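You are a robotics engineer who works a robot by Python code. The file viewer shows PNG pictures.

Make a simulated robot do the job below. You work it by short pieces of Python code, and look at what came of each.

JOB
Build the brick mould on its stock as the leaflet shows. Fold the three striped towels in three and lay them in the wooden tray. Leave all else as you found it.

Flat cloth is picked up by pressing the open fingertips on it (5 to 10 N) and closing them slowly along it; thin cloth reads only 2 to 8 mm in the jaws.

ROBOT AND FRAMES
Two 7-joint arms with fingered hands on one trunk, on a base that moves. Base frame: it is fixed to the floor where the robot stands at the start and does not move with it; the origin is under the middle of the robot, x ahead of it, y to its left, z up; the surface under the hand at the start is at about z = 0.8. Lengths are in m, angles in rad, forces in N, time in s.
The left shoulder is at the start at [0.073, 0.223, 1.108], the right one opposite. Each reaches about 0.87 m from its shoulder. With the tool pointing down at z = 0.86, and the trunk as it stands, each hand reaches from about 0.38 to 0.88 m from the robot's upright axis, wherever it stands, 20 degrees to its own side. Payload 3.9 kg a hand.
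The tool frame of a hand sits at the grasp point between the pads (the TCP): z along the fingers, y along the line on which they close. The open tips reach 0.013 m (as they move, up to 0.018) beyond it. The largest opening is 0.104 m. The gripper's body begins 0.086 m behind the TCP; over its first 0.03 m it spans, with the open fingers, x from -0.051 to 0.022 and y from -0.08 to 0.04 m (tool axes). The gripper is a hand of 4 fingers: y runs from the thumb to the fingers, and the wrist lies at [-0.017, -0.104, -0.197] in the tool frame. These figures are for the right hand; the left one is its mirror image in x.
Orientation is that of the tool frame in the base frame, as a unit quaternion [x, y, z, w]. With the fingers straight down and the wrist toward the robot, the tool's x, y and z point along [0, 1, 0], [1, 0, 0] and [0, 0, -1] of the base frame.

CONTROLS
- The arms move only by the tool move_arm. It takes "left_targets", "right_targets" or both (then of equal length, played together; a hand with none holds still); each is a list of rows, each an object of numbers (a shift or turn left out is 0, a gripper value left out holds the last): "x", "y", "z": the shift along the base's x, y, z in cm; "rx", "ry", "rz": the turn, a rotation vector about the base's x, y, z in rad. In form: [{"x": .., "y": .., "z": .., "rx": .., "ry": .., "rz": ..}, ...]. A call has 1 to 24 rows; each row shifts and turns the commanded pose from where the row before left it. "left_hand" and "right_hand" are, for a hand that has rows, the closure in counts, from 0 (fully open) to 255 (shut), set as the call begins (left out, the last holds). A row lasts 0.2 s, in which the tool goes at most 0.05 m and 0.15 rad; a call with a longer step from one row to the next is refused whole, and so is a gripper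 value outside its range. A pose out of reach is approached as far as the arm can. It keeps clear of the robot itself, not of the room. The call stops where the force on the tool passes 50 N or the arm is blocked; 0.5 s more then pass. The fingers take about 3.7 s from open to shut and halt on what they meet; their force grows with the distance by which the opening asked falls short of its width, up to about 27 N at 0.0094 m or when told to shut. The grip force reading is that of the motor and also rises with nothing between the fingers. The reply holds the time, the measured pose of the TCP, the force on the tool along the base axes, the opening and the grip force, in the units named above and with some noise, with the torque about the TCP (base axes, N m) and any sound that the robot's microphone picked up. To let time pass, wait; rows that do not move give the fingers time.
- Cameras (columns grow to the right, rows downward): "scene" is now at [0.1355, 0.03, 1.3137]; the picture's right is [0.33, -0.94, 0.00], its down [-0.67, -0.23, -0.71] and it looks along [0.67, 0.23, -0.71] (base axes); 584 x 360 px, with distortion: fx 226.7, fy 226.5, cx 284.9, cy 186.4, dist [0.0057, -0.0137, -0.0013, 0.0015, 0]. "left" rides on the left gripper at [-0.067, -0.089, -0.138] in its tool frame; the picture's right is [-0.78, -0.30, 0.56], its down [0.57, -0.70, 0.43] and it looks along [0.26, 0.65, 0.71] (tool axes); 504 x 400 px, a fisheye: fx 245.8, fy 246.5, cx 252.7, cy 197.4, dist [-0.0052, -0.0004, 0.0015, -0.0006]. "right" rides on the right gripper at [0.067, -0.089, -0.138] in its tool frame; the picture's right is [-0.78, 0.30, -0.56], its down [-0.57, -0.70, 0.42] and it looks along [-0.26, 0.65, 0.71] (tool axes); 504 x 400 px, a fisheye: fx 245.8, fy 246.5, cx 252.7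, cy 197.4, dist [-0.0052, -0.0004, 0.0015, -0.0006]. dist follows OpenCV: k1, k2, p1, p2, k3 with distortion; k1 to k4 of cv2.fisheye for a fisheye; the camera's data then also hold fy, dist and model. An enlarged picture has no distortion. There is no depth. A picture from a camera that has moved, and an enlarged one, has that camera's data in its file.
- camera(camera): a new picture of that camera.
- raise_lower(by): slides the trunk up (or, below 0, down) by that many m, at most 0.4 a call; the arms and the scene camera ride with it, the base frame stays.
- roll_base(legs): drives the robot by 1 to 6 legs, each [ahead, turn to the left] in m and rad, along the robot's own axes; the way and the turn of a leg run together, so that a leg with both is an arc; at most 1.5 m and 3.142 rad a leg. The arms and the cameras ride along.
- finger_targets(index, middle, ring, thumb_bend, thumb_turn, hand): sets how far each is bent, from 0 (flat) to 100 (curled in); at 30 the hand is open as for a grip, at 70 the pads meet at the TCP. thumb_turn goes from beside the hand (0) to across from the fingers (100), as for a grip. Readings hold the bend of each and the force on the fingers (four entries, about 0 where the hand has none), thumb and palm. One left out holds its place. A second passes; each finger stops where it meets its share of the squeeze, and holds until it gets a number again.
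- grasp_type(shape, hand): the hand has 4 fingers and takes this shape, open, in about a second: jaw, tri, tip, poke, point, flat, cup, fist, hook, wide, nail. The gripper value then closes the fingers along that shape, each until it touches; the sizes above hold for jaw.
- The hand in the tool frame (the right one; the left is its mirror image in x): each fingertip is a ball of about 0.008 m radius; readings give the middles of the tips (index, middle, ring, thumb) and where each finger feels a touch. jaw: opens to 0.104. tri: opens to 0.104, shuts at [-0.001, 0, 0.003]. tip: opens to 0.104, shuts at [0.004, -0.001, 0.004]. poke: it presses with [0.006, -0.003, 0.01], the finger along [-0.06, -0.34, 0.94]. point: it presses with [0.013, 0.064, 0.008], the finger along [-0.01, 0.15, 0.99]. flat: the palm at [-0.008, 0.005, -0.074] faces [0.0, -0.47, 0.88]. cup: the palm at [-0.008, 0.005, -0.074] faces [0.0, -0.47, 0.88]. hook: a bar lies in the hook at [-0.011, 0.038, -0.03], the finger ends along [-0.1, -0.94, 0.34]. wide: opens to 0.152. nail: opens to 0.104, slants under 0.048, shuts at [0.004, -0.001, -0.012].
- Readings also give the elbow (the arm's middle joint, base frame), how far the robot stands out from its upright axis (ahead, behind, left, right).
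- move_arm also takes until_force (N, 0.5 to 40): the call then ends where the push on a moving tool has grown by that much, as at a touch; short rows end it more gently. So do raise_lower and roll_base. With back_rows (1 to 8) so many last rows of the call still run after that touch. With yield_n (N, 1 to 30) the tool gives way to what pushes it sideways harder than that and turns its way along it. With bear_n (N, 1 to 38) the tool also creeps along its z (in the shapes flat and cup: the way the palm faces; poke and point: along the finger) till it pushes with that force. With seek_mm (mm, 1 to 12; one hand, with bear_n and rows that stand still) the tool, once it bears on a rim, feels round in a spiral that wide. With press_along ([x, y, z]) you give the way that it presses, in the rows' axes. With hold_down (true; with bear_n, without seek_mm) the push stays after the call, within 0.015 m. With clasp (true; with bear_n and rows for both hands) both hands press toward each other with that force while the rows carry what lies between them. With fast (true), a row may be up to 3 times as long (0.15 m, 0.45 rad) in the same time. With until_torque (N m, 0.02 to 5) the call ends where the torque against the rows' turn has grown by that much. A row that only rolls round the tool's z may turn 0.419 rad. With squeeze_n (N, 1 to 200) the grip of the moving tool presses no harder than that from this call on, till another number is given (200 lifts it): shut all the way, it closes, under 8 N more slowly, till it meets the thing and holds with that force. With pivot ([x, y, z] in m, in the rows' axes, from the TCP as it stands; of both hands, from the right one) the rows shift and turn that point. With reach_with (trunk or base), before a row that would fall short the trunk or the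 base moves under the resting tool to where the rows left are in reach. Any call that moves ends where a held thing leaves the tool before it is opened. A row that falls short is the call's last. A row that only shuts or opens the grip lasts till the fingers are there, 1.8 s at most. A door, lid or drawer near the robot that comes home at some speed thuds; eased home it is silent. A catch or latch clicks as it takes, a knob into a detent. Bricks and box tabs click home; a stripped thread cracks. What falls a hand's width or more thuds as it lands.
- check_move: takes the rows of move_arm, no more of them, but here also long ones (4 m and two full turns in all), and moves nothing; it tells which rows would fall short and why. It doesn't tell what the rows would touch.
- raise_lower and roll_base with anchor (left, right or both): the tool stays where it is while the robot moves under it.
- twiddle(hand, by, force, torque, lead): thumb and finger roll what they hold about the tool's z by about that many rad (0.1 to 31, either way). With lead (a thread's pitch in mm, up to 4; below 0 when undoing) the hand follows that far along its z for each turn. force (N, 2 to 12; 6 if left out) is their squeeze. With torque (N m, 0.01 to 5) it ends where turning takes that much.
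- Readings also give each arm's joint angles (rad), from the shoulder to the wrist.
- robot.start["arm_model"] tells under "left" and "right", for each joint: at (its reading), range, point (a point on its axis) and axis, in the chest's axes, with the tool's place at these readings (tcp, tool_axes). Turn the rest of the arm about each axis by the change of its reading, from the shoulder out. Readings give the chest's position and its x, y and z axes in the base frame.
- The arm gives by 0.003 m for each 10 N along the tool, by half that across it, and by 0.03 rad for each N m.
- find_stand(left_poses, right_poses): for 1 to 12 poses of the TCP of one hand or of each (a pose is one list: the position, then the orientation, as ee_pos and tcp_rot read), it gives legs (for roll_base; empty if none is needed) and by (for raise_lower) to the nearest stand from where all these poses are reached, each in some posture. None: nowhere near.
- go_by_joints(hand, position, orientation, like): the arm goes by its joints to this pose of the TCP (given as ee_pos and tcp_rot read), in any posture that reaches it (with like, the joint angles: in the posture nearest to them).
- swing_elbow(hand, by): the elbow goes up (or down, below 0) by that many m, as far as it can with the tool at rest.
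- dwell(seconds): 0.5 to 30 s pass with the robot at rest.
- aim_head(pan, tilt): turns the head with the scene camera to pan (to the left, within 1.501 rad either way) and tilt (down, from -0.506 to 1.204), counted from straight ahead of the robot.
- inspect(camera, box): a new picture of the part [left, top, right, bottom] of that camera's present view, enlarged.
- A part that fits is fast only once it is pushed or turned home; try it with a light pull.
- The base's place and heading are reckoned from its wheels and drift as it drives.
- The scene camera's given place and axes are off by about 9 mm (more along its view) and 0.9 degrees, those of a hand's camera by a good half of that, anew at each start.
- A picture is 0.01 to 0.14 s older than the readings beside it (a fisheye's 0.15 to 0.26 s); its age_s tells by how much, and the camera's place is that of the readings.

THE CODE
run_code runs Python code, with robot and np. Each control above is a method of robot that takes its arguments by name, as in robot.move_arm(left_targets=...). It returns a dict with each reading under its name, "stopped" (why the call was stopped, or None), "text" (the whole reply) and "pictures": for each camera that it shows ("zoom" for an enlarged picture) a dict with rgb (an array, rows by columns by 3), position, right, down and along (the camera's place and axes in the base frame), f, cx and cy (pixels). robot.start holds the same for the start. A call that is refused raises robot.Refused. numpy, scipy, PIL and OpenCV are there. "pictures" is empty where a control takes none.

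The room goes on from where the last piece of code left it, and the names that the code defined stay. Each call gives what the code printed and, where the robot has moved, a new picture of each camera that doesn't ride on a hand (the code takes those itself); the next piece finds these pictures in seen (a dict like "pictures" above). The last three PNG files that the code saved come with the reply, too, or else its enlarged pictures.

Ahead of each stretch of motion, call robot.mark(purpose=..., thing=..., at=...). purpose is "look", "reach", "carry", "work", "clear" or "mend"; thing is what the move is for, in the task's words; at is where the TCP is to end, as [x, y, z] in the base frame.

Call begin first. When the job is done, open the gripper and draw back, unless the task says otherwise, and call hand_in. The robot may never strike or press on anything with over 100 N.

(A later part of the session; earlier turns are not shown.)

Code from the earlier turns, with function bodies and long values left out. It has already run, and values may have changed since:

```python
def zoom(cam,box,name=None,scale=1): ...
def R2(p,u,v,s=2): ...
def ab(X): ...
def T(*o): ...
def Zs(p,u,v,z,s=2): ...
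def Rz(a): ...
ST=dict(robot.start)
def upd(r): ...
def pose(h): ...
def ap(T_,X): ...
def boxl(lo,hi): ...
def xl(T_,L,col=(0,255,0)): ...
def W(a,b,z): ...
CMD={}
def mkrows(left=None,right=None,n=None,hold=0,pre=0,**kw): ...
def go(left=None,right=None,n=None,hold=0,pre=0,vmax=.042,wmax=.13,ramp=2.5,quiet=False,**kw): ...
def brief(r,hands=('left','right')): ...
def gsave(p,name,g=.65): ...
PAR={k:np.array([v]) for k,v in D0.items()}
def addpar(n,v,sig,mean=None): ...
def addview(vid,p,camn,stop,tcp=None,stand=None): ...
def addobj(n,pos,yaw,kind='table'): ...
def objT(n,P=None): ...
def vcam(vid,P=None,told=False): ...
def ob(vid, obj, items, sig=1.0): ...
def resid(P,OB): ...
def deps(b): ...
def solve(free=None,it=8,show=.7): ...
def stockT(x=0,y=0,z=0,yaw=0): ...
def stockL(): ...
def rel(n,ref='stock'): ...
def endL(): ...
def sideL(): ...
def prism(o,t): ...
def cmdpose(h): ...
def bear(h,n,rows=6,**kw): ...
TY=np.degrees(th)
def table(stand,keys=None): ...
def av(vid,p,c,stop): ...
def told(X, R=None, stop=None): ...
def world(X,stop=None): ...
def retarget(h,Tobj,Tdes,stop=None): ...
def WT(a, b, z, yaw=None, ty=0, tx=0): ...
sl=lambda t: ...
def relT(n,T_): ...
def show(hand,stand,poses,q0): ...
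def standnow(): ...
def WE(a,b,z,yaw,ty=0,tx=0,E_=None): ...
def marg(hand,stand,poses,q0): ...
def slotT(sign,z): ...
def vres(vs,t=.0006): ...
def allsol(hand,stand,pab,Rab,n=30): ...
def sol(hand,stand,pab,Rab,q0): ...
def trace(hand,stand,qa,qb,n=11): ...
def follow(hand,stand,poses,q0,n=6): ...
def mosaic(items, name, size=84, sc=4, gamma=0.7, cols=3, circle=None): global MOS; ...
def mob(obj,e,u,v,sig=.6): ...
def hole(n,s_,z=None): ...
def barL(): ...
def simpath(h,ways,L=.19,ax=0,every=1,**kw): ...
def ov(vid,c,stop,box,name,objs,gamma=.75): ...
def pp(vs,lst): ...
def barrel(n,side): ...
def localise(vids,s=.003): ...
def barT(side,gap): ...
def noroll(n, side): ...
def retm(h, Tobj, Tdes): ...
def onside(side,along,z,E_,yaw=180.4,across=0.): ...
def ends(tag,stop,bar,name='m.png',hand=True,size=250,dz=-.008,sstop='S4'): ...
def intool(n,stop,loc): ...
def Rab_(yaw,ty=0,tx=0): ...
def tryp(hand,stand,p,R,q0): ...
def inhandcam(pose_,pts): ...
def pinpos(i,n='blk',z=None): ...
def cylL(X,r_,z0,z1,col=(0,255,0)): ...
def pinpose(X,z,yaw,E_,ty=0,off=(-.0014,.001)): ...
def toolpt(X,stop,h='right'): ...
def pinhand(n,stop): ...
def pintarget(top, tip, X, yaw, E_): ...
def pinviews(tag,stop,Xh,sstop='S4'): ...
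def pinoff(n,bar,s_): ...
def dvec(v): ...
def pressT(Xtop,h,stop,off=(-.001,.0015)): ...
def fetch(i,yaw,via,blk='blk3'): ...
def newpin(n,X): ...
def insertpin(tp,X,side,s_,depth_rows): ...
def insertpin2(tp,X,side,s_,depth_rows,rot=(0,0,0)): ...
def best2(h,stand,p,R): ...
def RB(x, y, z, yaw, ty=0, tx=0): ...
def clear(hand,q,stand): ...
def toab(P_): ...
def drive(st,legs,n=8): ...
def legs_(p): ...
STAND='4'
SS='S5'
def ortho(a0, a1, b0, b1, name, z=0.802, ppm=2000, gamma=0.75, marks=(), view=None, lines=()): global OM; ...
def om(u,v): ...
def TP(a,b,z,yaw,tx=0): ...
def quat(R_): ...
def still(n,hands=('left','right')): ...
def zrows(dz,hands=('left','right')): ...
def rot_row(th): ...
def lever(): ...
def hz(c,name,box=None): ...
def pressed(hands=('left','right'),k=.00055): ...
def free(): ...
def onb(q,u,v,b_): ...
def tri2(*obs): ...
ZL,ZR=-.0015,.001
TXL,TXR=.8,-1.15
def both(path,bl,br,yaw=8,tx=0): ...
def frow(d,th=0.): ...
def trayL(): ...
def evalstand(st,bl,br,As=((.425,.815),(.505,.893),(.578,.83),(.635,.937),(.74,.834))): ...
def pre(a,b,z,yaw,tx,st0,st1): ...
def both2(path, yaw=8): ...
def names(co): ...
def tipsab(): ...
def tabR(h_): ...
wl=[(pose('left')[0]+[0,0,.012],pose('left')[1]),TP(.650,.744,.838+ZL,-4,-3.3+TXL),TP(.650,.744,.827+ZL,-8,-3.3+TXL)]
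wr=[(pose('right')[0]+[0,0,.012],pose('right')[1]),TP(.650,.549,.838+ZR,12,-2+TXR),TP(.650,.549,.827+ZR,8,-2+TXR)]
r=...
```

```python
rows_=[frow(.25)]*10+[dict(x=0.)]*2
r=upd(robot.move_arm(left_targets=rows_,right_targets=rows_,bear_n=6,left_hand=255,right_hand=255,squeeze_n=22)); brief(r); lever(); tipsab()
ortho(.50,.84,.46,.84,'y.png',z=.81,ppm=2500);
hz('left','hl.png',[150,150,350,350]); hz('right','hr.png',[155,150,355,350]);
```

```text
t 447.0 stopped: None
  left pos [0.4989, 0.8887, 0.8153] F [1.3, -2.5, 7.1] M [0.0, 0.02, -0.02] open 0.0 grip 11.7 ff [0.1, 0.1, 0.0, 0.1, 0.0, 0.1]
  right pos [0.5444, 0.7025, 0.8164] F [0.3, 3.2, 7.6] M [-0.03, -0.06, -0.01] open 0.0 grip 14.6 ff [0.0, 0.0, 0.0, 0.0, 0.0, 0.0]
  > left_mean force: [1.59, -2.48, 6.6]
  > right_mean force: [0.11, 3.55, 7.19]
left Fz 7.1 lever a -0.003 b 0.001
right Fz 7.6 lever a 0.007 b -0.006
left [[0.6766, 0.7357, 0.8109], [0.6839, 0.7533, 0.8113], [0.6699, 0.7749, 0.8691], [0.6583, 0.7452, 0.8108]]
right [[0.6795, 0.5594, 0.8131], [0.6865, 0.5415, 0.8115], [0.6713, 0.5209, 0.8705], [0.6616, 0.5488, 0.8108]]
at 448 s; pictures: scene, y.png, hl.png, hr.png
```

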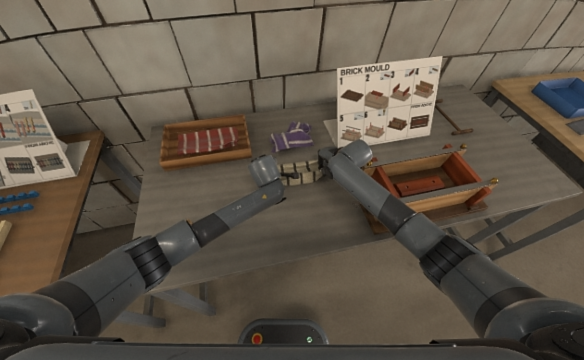

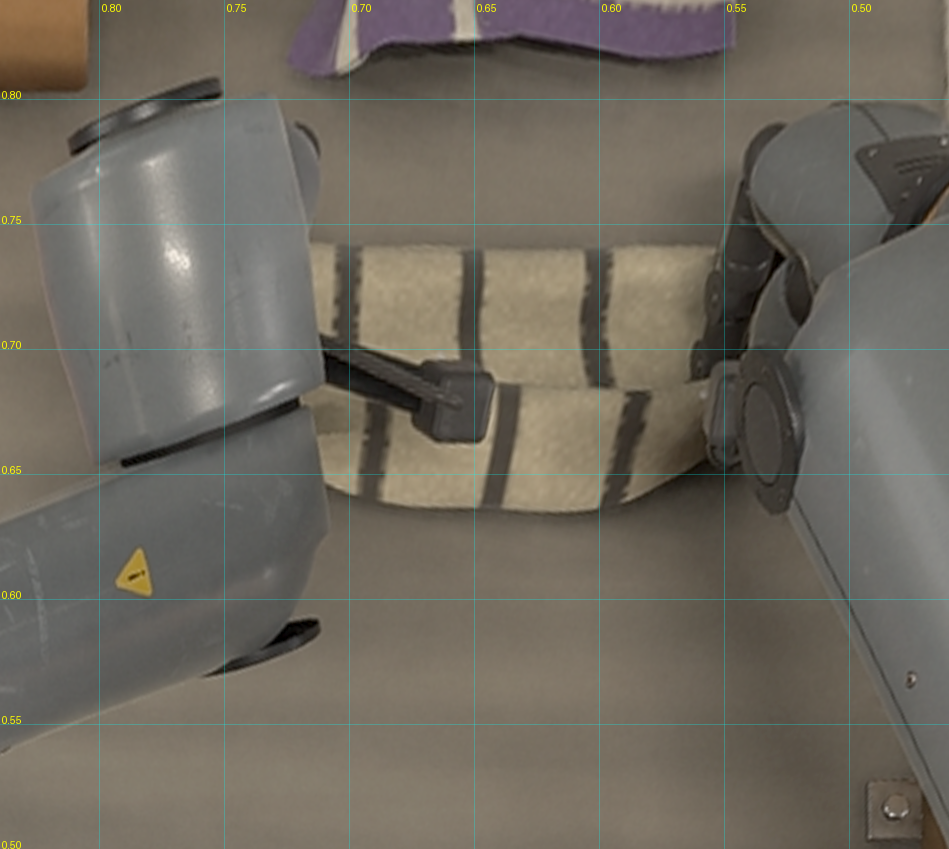

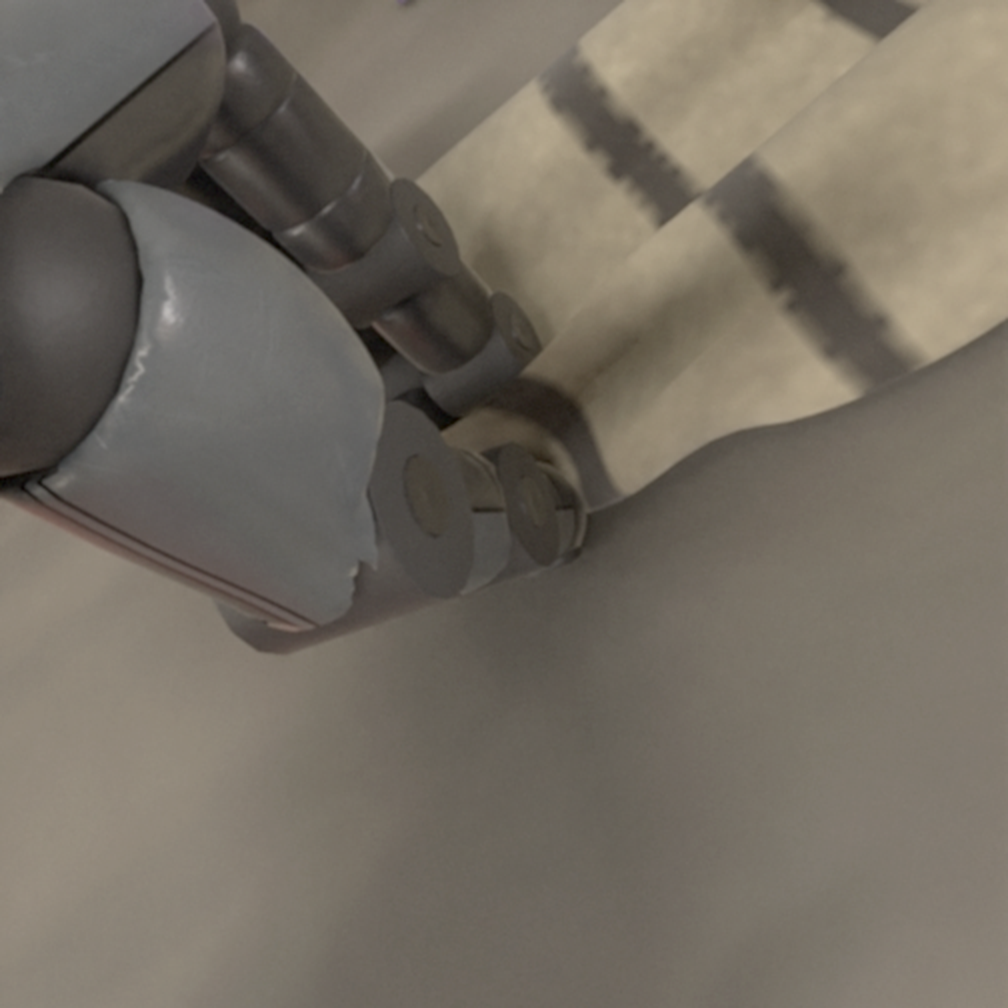

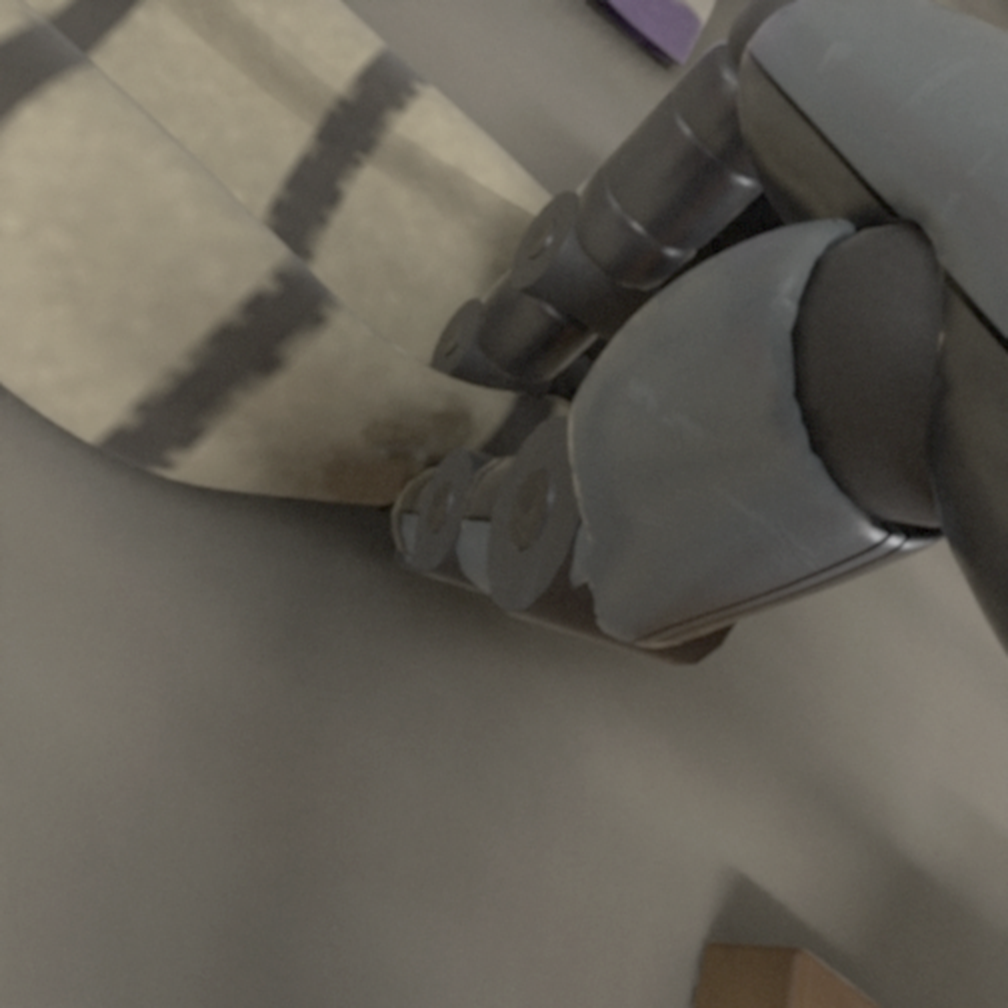

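```python
def pair(ac,bc,z_,phi,d,tx=0,yaw=8):
    c_,s_=np.cos(np.radians(phi)),np.sin(np.radians(phi))
    return TP(ac-d*s_,bc+d*c_,z_+ZL,phi-yaw,tx+TXL),TP(ac+d*s_,bc-d*c_,z_+ZR,phi+yaw,tx+TXR)
def pairs(L):
    P_=[pair(*l_) for l_ in L]; return dict(left=[p_[0] for p_ in P_],right=[p_[1] for p_ in P_])
def prec(ac,bc,st0,st1):
    rel=Rz(-np.radians(st1[2]))@np.array([ac-st1[0],bc-st1[1],0]); p_=Rz(np.radians(st0[2]))@rel
    return p_[0]+st0[0],p_[1]+st0[1],st0[2]-st1[2]
pl_,pr_=[ab(world(pose(h_)[0])) for h_ in('left','right')]; print(pl_,pr_,(pl_[1]-pr_[1])/2)
st0=standnow(); LEGS=[[.216,float(np.radians(22.4))]]; st1=drive(st0,LEGS)[-1]; print(st1)
ac,bc,ph=prec(.975,.970,st0,st1); print(ac,bc,ph)
pressed()
KW=pairs([(.688,.648,.86,0,.0955,-1.5),(.712,.655,.92,-5,.0955,-1),(ac,bc,.975,ph,.0955,0)])
simpath('left',KW['left'],every=3); simpath('right',KW['right'],every=3,L=.05)
print(robot.check_move(**mkrows(**KW,vmax=.03))['text'][:200])
```

```text
[0.6747 0.7434 0.8153] [0.6765 0.5517 0.8164] 0.09583531220134672
[ 0.2646  0.8357 10.5091]
0.7579299608021624 0.691763386716481 -22.4
rows 8
[0.677 0.743 0.823] leaf 0.157 m 0.69 [0.269 0.358 0.034] e 0.000 [ 0.59  0.29 -0.96  1.26  0.03 -1.05  1.18]
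[0.715 0.749 0.912] leaf 0.175 m 0.81 [0.275 0.317 0.124] e 0.000 [ 0.74  0.41 -0.91  1.38  0.29 -1.16  1.01]
[0.785 0.776 0.969] leaf 0.214 m 0.93 [0.284 0.242 0.182] e 0.000 [ 0.95  0.53 -0.91  1.24  0.73 -1.    0.55]
[0.794 0.78  0.973] leaf 0.218 m 0.93 [0.286 0.232 0.186] e 0.000 [ 0.98  0.53 -0.91  1.19  0.8  -0.98  0.48]
rows 8
[0.679 0.552 0.823] leaf 0.100 m 0.85 [0.084 0.356 0.034] e 0.000 [ 0.53  0.45 -0.67  1.24  0.5  -0.77  0.29]
[0.702 0.558 0.914] leaf 0.127 m 0.91 [0.109 0.335 0.125] e 0.000 [ 0.64  0.51 -0.67  1.39  0.5  -0.98  0.45]
[0.72  0.597 0.972] leaf 0.168 m 0.79 [0.143 0.319 0.184] e 0.000 [ 0.78  0.45 -0.76  1.4   0.36 -1.22  0.86]
[0.722 0.603 0.976] leaf 0.173 m 0.77 [0.148 0.317 0.187] e 0.000 [ 0.82  0.46 -0.8   1.39  0.37 -1.24  0.93]
every row is in reach
left fingertips at the last pose, as now bent (base frame): [[0.606, 0.946, 0.968], [0.611, 0.963, 0.969], [0.61, 0.984, 1.032], [0.591, 0.958, 0.969]]
right fingertips at the la
at 448 s; pictures: scene
```

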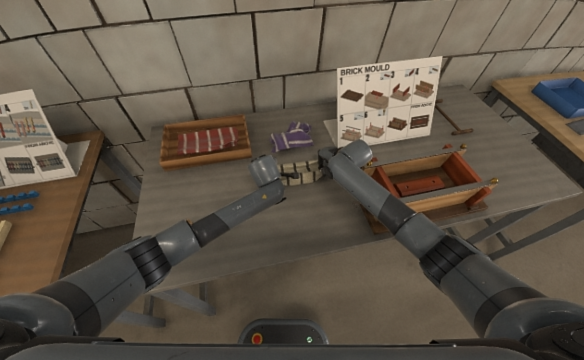

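```python
robot.mark(purpose='carry',thing='folded yellow towel to the tray',at=[float(v) for v in WT(.927,.875,.835)])
KW=pairs([(.688,.648,.86,0,.095,-1.5),(.712,.655,.92,-5,.095,-1),(ac,bc,.975,ph,.095,0)])
r=go(**KW,vmax=.026); free()
p=zoom('scene',[230,100,370,186],'p1.png')
hz('left','hl.png',[120,110,400,390]); hz('right','hr.png',[105,110,385,390]);
```

```text
t 450.2 stopped: None
  left pos [0.606, 0.9526, 0.9725] F [-0.4, -1.7, -0.4] M [-0.06, -0.04, 0.02] open 0.0 grip 22.0 ff [0.0, 0.0, 0.0, 0.0, 0.0, 0.1]
  right pos [0.5763, 0.7615, 0.9742] F [0.7, 1.6, 0.9] M [0.05, 0.13, 0.02] open 0.0 grip 22.5 ff [0.0, 0.1, 0.0, 0.0, 0.0, 0.0]
at 451 s; pictures: scene, p1.png, hl.png, hr.png
```

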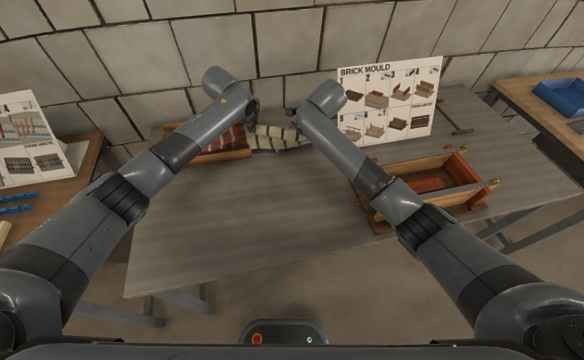

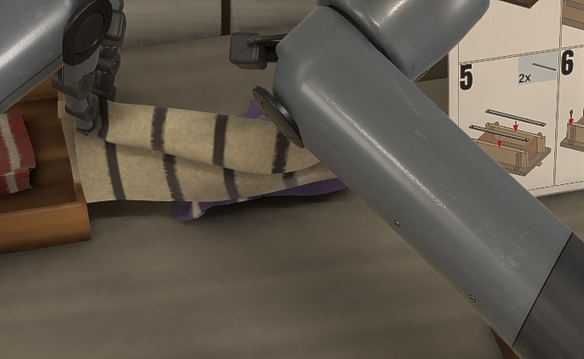

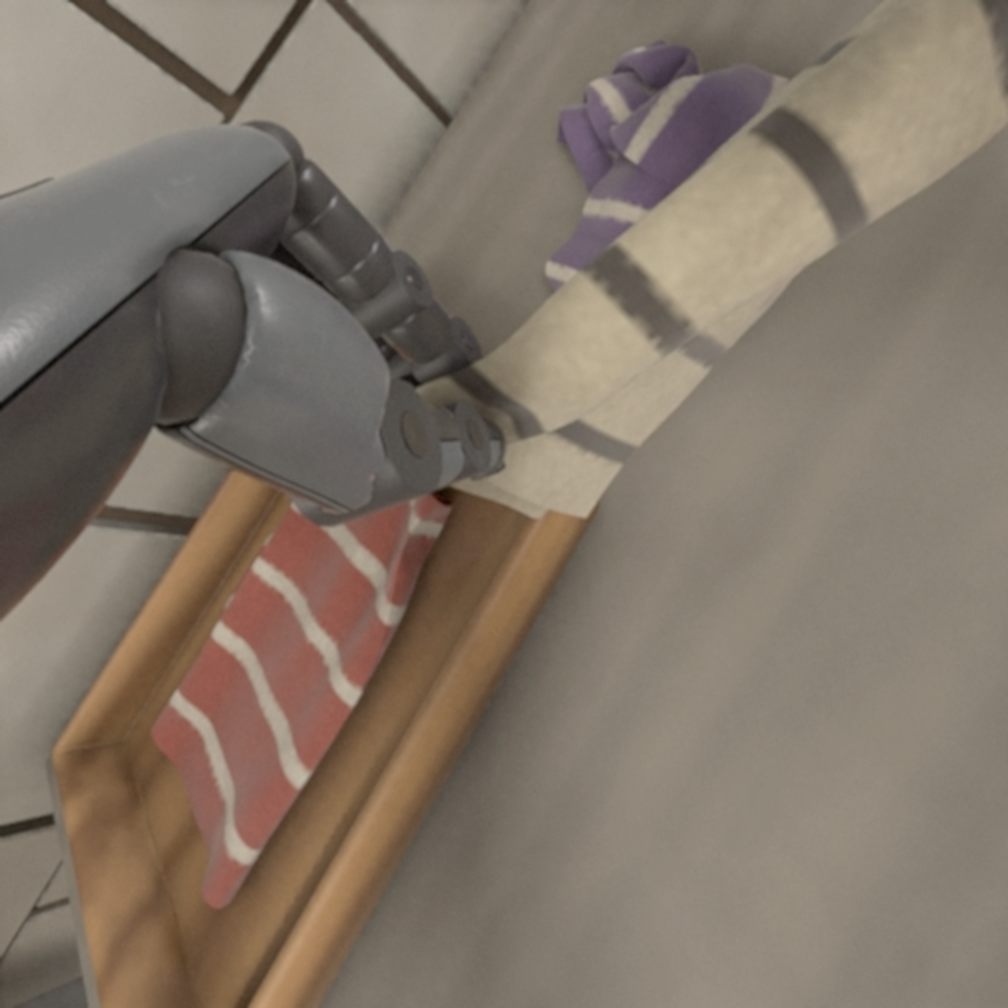

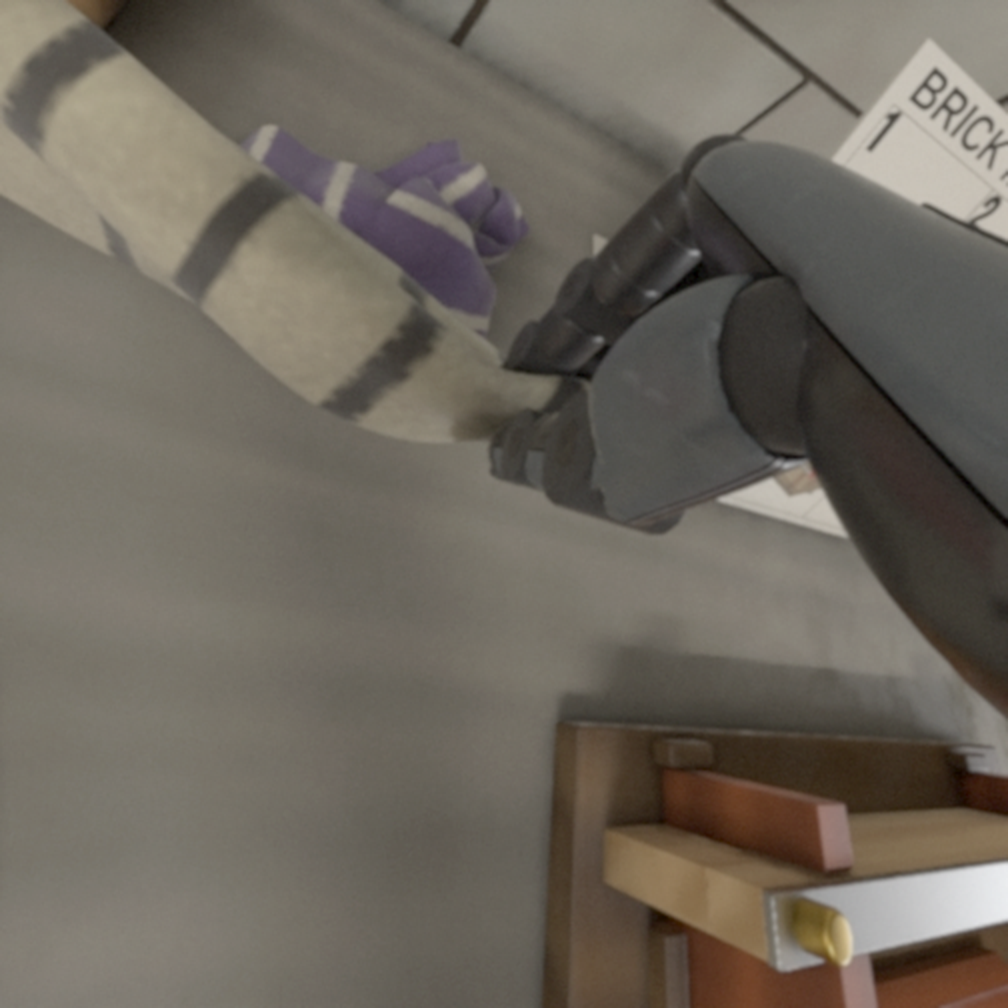

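```python
p=ov('yh_s','scene',SS,[240,112,320,162],'p1.png',[])
q=hz('left','hl.png',[200,150,360,310]); av('yh_l',q,'left','L50')
```

```text
at 454 s; pictures: p1.png, hl.png
```

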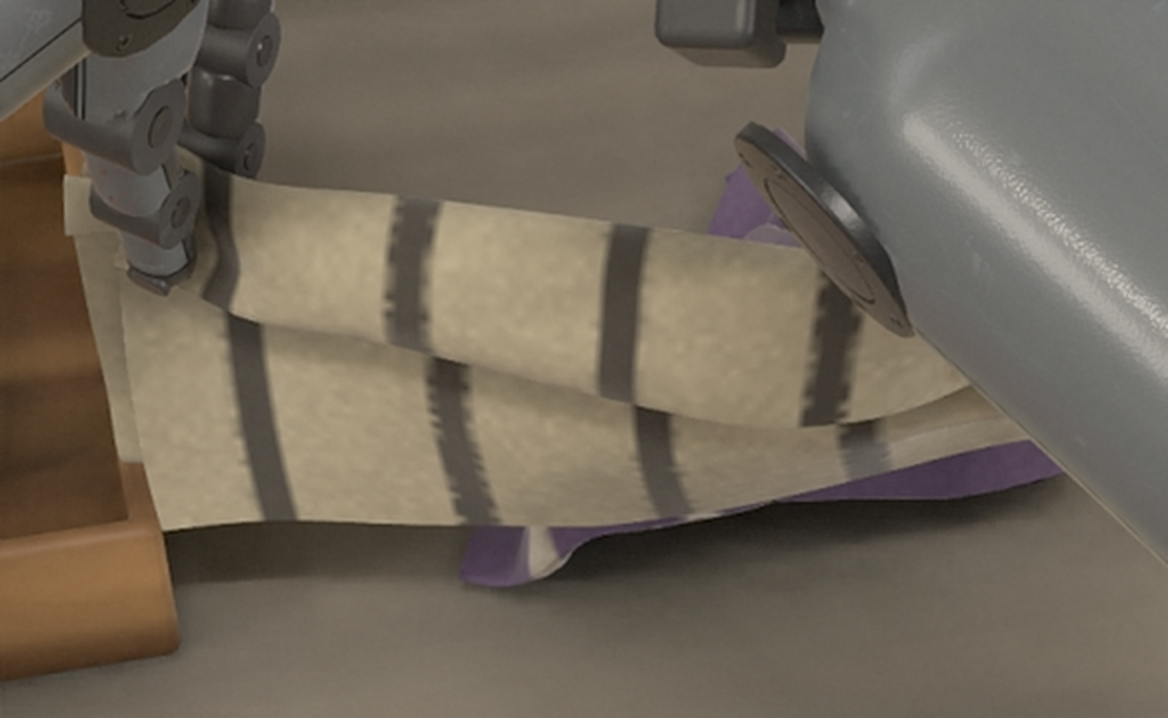

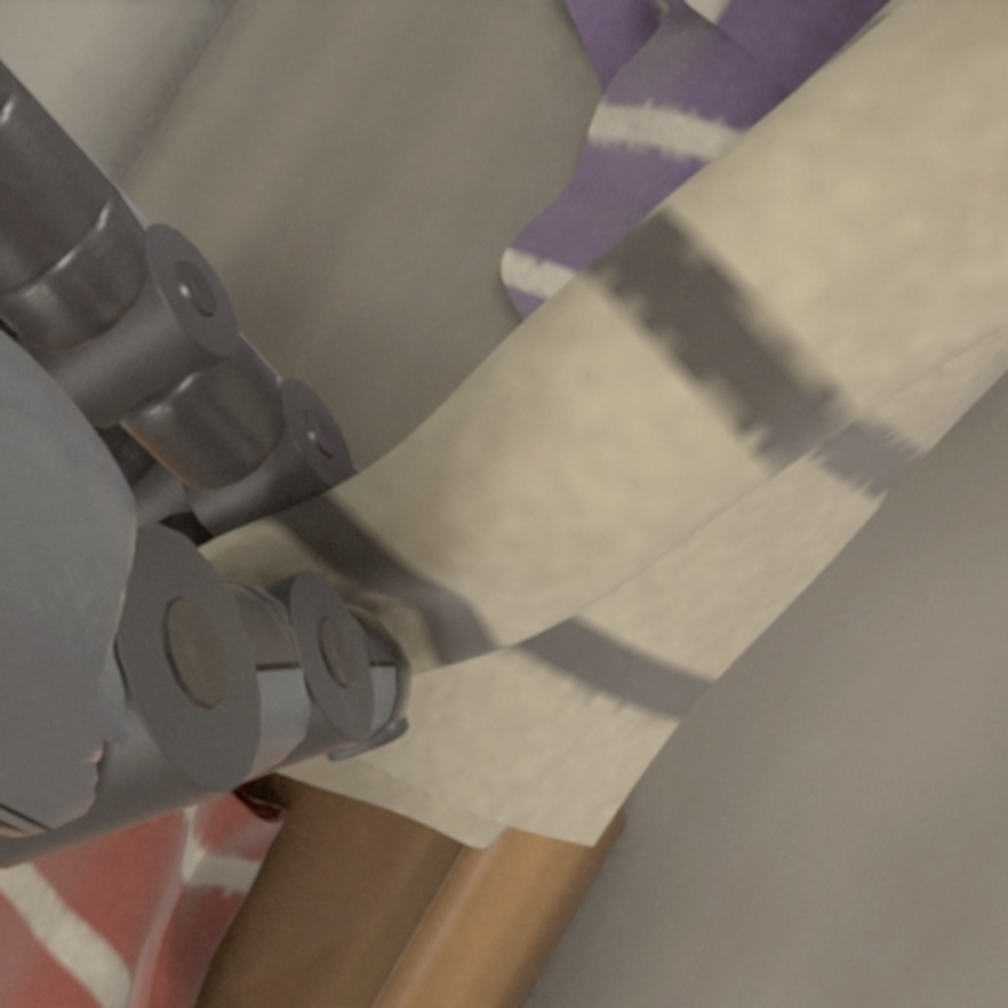

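```python
S_=vcam('yh_s'); L_=vcam('yh_l')
for nm,a_,b_ in [('hem corner',(162,530),(594,846)),('fold corner',(120,460),(478,848)),('hem stripe1',(279,520),(697,698)),('hem stripe2',(480,526),(900,475)),('near fold s1',(217,308),(470,657)),('near fold s2',(407,348),(815,445))]:
    print(nm,tri2((S_,*a_),(L_,*b_)))
print([ab(world(pose(h_)[0])) for h_ in('left','right')])
```

```text
hem corner (array([0.7807, 0.8022, 0.8792]), np.float64(0.0021))
fold corner (array([0.7896, 0.8103, 0.8969]), np.float64(0.0013))
hem stripe1 (array([0.7772, 0.7723, 0.8807]), np.float64(0.0022))
hem stripe2 (array([0.7663, 0.723 , 0.8799]), np.float64(0.0017))
near fold s1 (array([0.7759, 0.7809, 0.9536]), np.float64(0.0016))
near fold s2 (array([0.7475, 0.7394, 0.9602]), np.float64(0.0021))
[array([0.7936, 0.7811, 0.9725]), array([0.721 , 0.6018, 0.9742])]
at 454 s; pictures: none, as the robot has not moved
```

```python
r=upd(robot.roll_base(legs=LEGS)); CMD.clear(); brief(r); print(standnow())
print([ab(world(pose(h_)[0])) for h_ in('left','right')])
ortho(.75,1.1,.72,1.22,'o.png',z=.815)
q=hz('left','hl.png',[120,110,400,390]); av('yt_l',q,'left','L50'); q=hz('right','hr.png',[105,110,385,390]); av('yt_r',q,'right','R50')
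```

```text
t 458.6 stopped: None
  left pos [0.7273, 1.2576, 0.9717] F [0.1, -1.7, -0.2] M [-0.04, -0.05, 0.0] open 0.0 grip 21.4 ff [0.0, 0.1, 0.0, 0.1, 0.1, 0.0]
  right pos [0.7693, 1.0691, 0.974] F [0.0, 1.6, 0.8] M [0.01, 0.11, 0.01] open 0.0 grip 21.8 ff [0.0, 0.0, 0.1, 0.1, 0.0, 0.1]
(np.float64(0.27321338131938977), np.float64(0.8269279018713174), np.float64(9.308535080871534), 0.1815)
[array([0.9814, 1.0503, 0.9717]), array([0.9792, 0.8572, 0.974 ])]
at 460 s; pictures: scene, o.png, hl.png, hr.png
```

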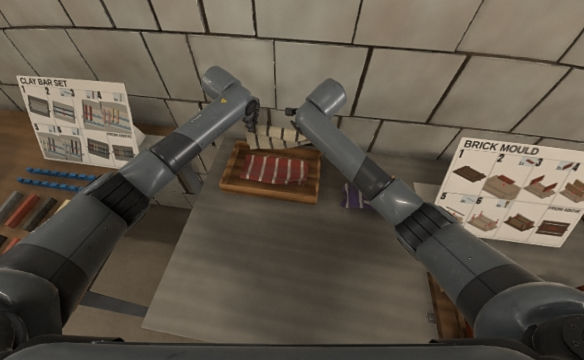

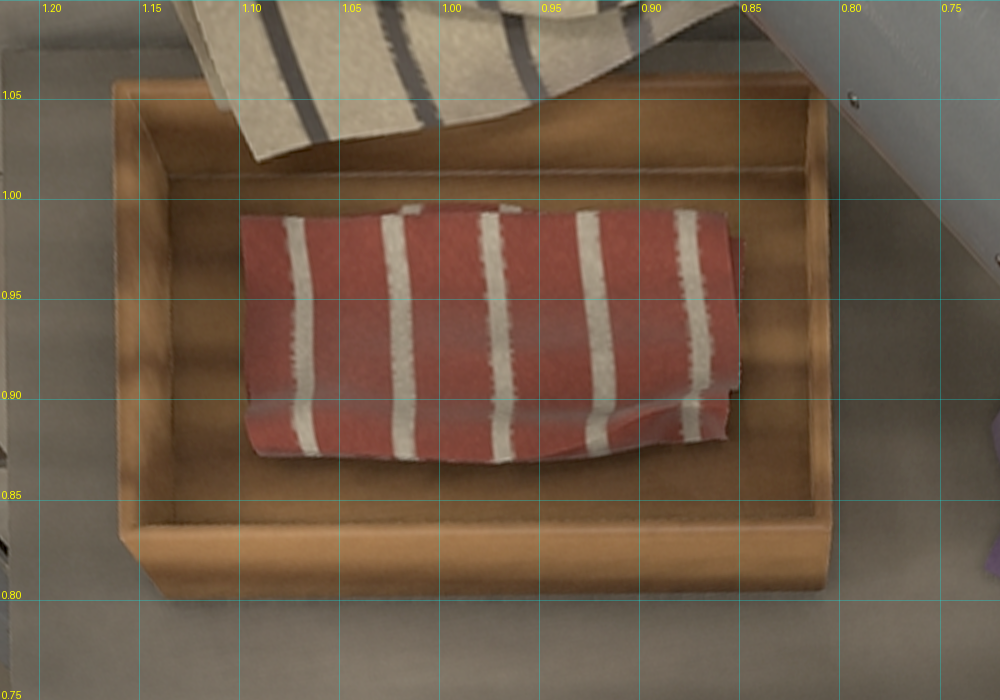

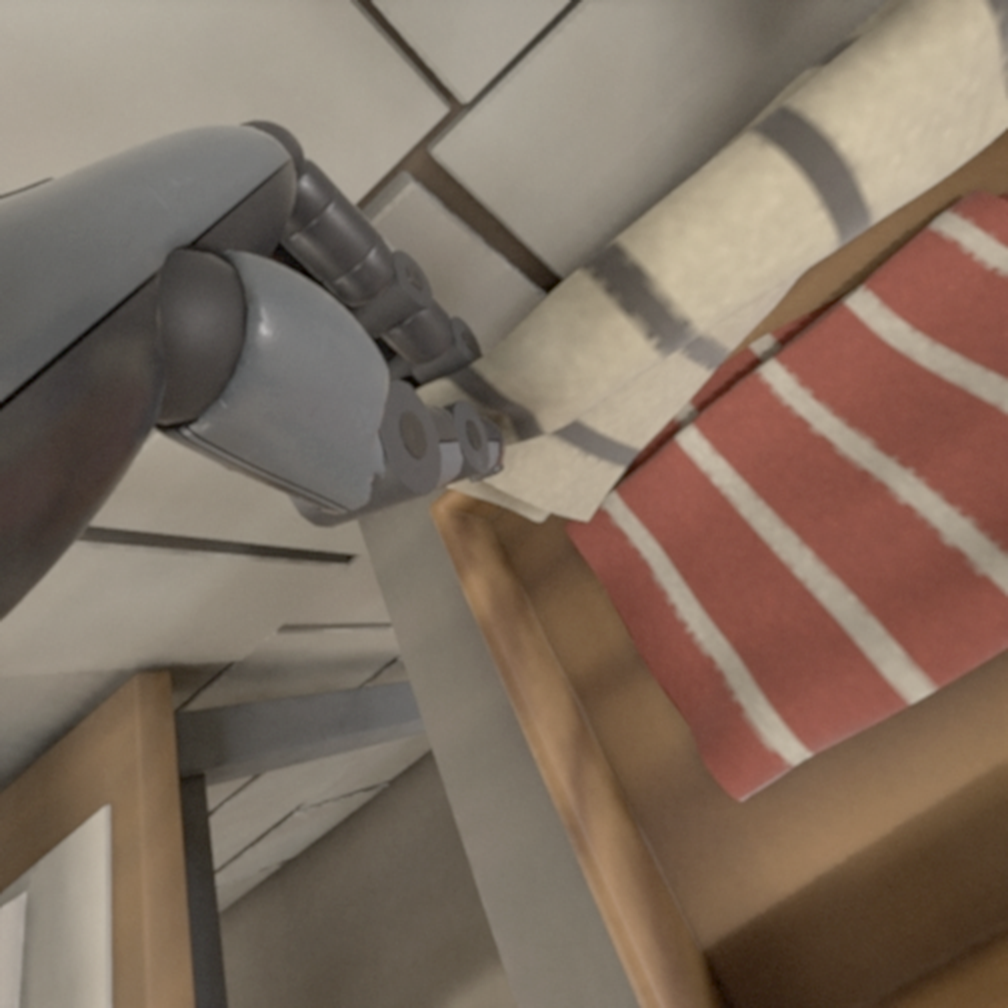

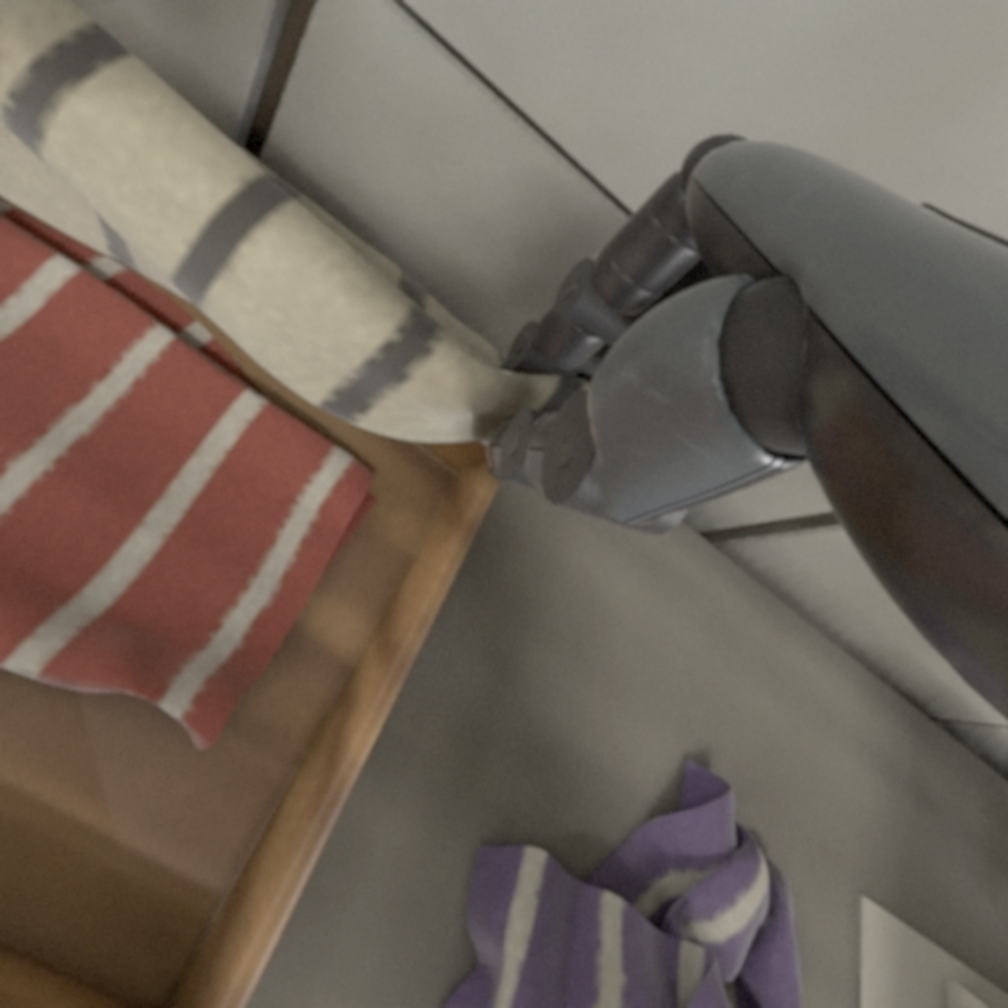

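```python
L_=vcam('yt_l'); R_=vcam('yt_r')
print('red L',[ab(Zs(L_,u,v,.817)).round(3) for u,v in((567,530),(612,497),(686,430),(740,798),(800,760))])
print('red R',[ab(Zs(R_,u,v,.813)).round(3) for u,v in((373,468),(342,452),(253,395),(203,747))])
q=zoom('right',[215,295,345,400]); av('pu_r6',q,'right','R50'); gsave(q,'p2.png',.6)
p=ov('yt_s','scene',SS,[235,105,335,167],'p1.png',[])
```

```text
red L [array([0.983, 1.094, 0.817]), array([0.982, 1.065, 0.817]), array([0.985, 1.017, 0.817]), array([0.87 , 1.087, 0.817]), array([0.87 , 1.061, 0.817])]
red R [array([0.994, 0.858, 0.813]), array([0.992, 0.876, 0.813]), array([0.989, 0.926, 0.813]), array([0.877, 0.852, 0.813])]
at 463 s; pictures: p2.png, p1.png
```

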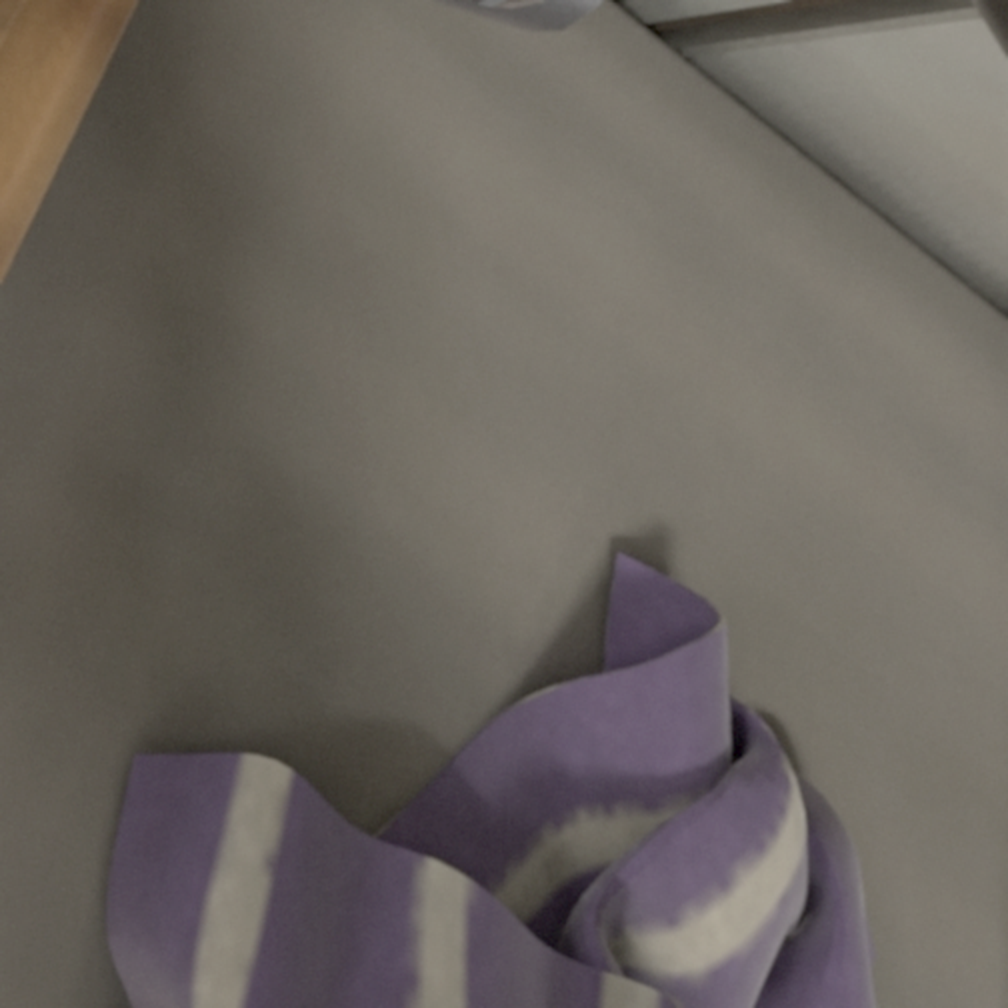

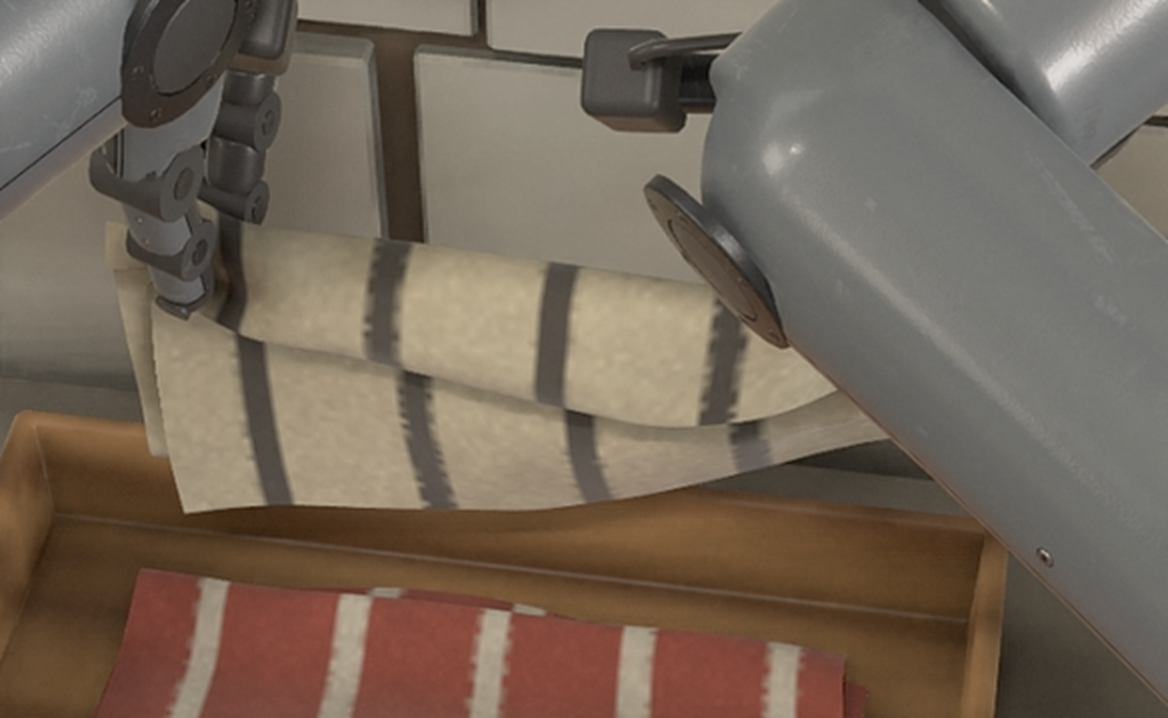

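```python
S_=vcam('yt_s')
for nm,(u,v) in [('corner',(185,512)),('s1',(279,504)),('s2',(438,508)),('s3',(600,500)),('s4',(755,468)),('end',(885,440))]:
    o_,d_=R2(S_,u,v); d_=d_/np.linalg.norm(d_); tt=np.linspace(.6,1.0,801); P_=np.array([ab(o_+t_*d_) for t_ in tt]); D_=np.hypot(P_[:,0]-.98,P_[:,2]-.973)
    i0=D_.argmin(); idx=np.where(np.diff(np.sign(D_-.094)))[0]; print(nm,'min %.3f'%D_[i0],[P_[i].round(3) for i in idx])
q=zoom('left',[200,150,360,310]); av('yt_l2',q,'left','L50'); L_=vcam('yt_l2')
print(tri2((S_,185,512),(L_,594,850)),tri2((S_,438,508),(L_,900,475)))
gsave(q,'hl.png')
```

```text
corner min 0.078 [array([0.887, 1.038, 0.959]), array([0.959, 1.067, 0.882])]
s1 min 0.072 [array([0.886, 1.011, 0.968]), array([0.969, 1.039, 0.88 ])]
s2 min 0.067 [array([0.886, 0.966, 0.974]), array([0.976, 0.989, 0.879])]
s3 min 0.059 [array([0.887, 0.923, 0.984]), array([0.988, 0.939, 0.879])]
s4 min 0.045 [array([0.89 , 0.883, 0.999]), array([1.007, 0.892, 0.883])]
end min 0.033 [array([0.894, 0.851, 1.01 ]), array([1.021, 0.853, 0.888])]
(array([0.9617, 1.0659, 0.8782]), np.float64(0.0019)) (array([0.9772, 0.9871, 0.8798]), np.float64(0.0023))
at 465 s; pictures: hl.png
```

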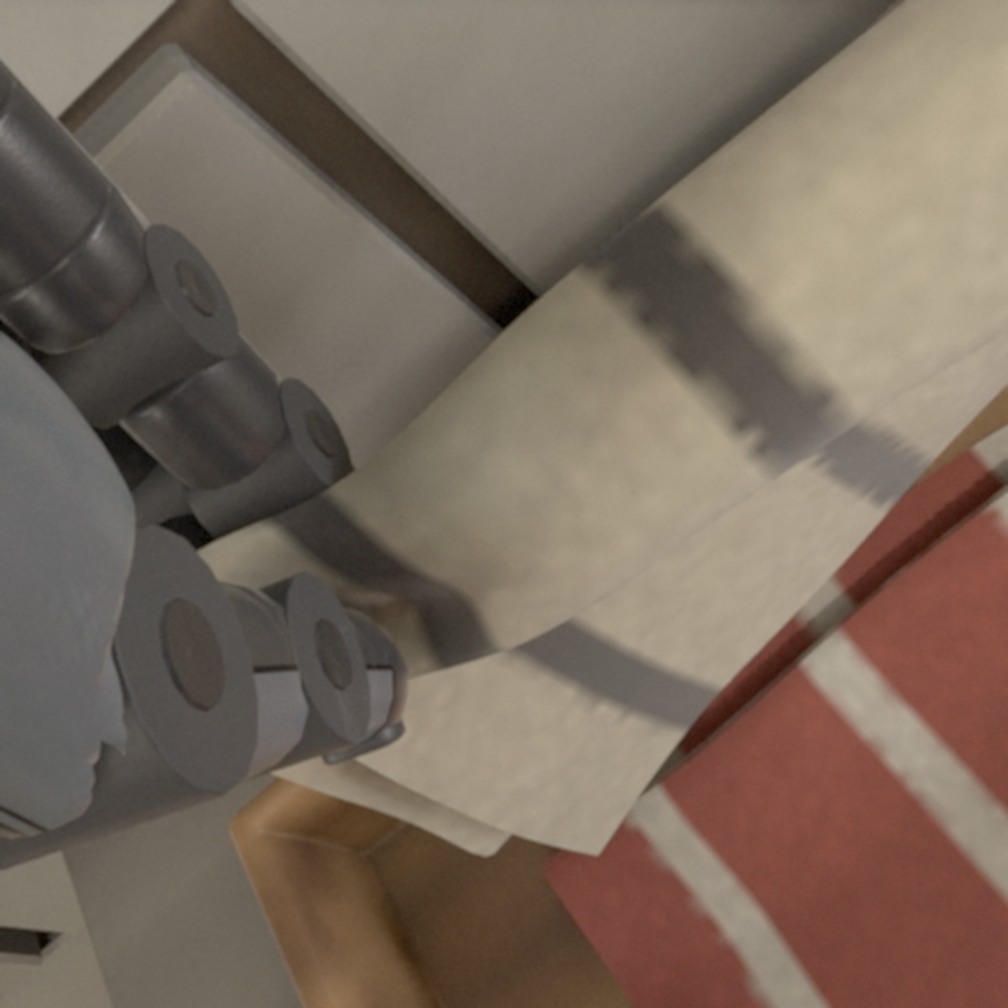

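```python
wl=[TP(.992,1.072,.955+ZL,-8,-7+TXL),TP(.999,1.075,.922+ZL,-8,-12+TXL)]
wr=[TP(.973,.882,.955+ZR,8,4+TXR),TP(.974,.886,.922+ZR,8,6+TXR)]
print(robot.check_move(**mkrows(wl,wr,vmax=.02))['text'][:60])
r=go(left=wl,right=wr,vmax=.02)
p=ov('yt_s','scene',SS,[225,115,335,183],'p1.png',[])
q=hz('left','hl.png',[140,110,400,370]); av('yt_l',q,'left','L50'); q=hz('right','hr.png',[105,110,365,370]); av('yt_r',q,'right','R50')
```

```text
every row is in reach
left fingertips at the last pose, as n
t 469.1 stopped: None
  left pos [0.7389, 1.2864, 0.9206] F [0.0, -0.7, -0.3] M [-0.01, -0.01, 0.01] open 0.0 grip 22.1 ff [0.1, 0.0, 0.0, 0.0, 0.0, 0.0]
  right pos [0.758, 1.0967, 0.9228] F [0.1, 1.0, 0.7] M [-0.07, 0.07, -0.03] open 0.0 grip 21.7 ff [0.0, 0.1, 0.1, 0.0, 0.0, 0.0]
at 470 s; pictures: scene, p1.png, hl.png, hr.png
```

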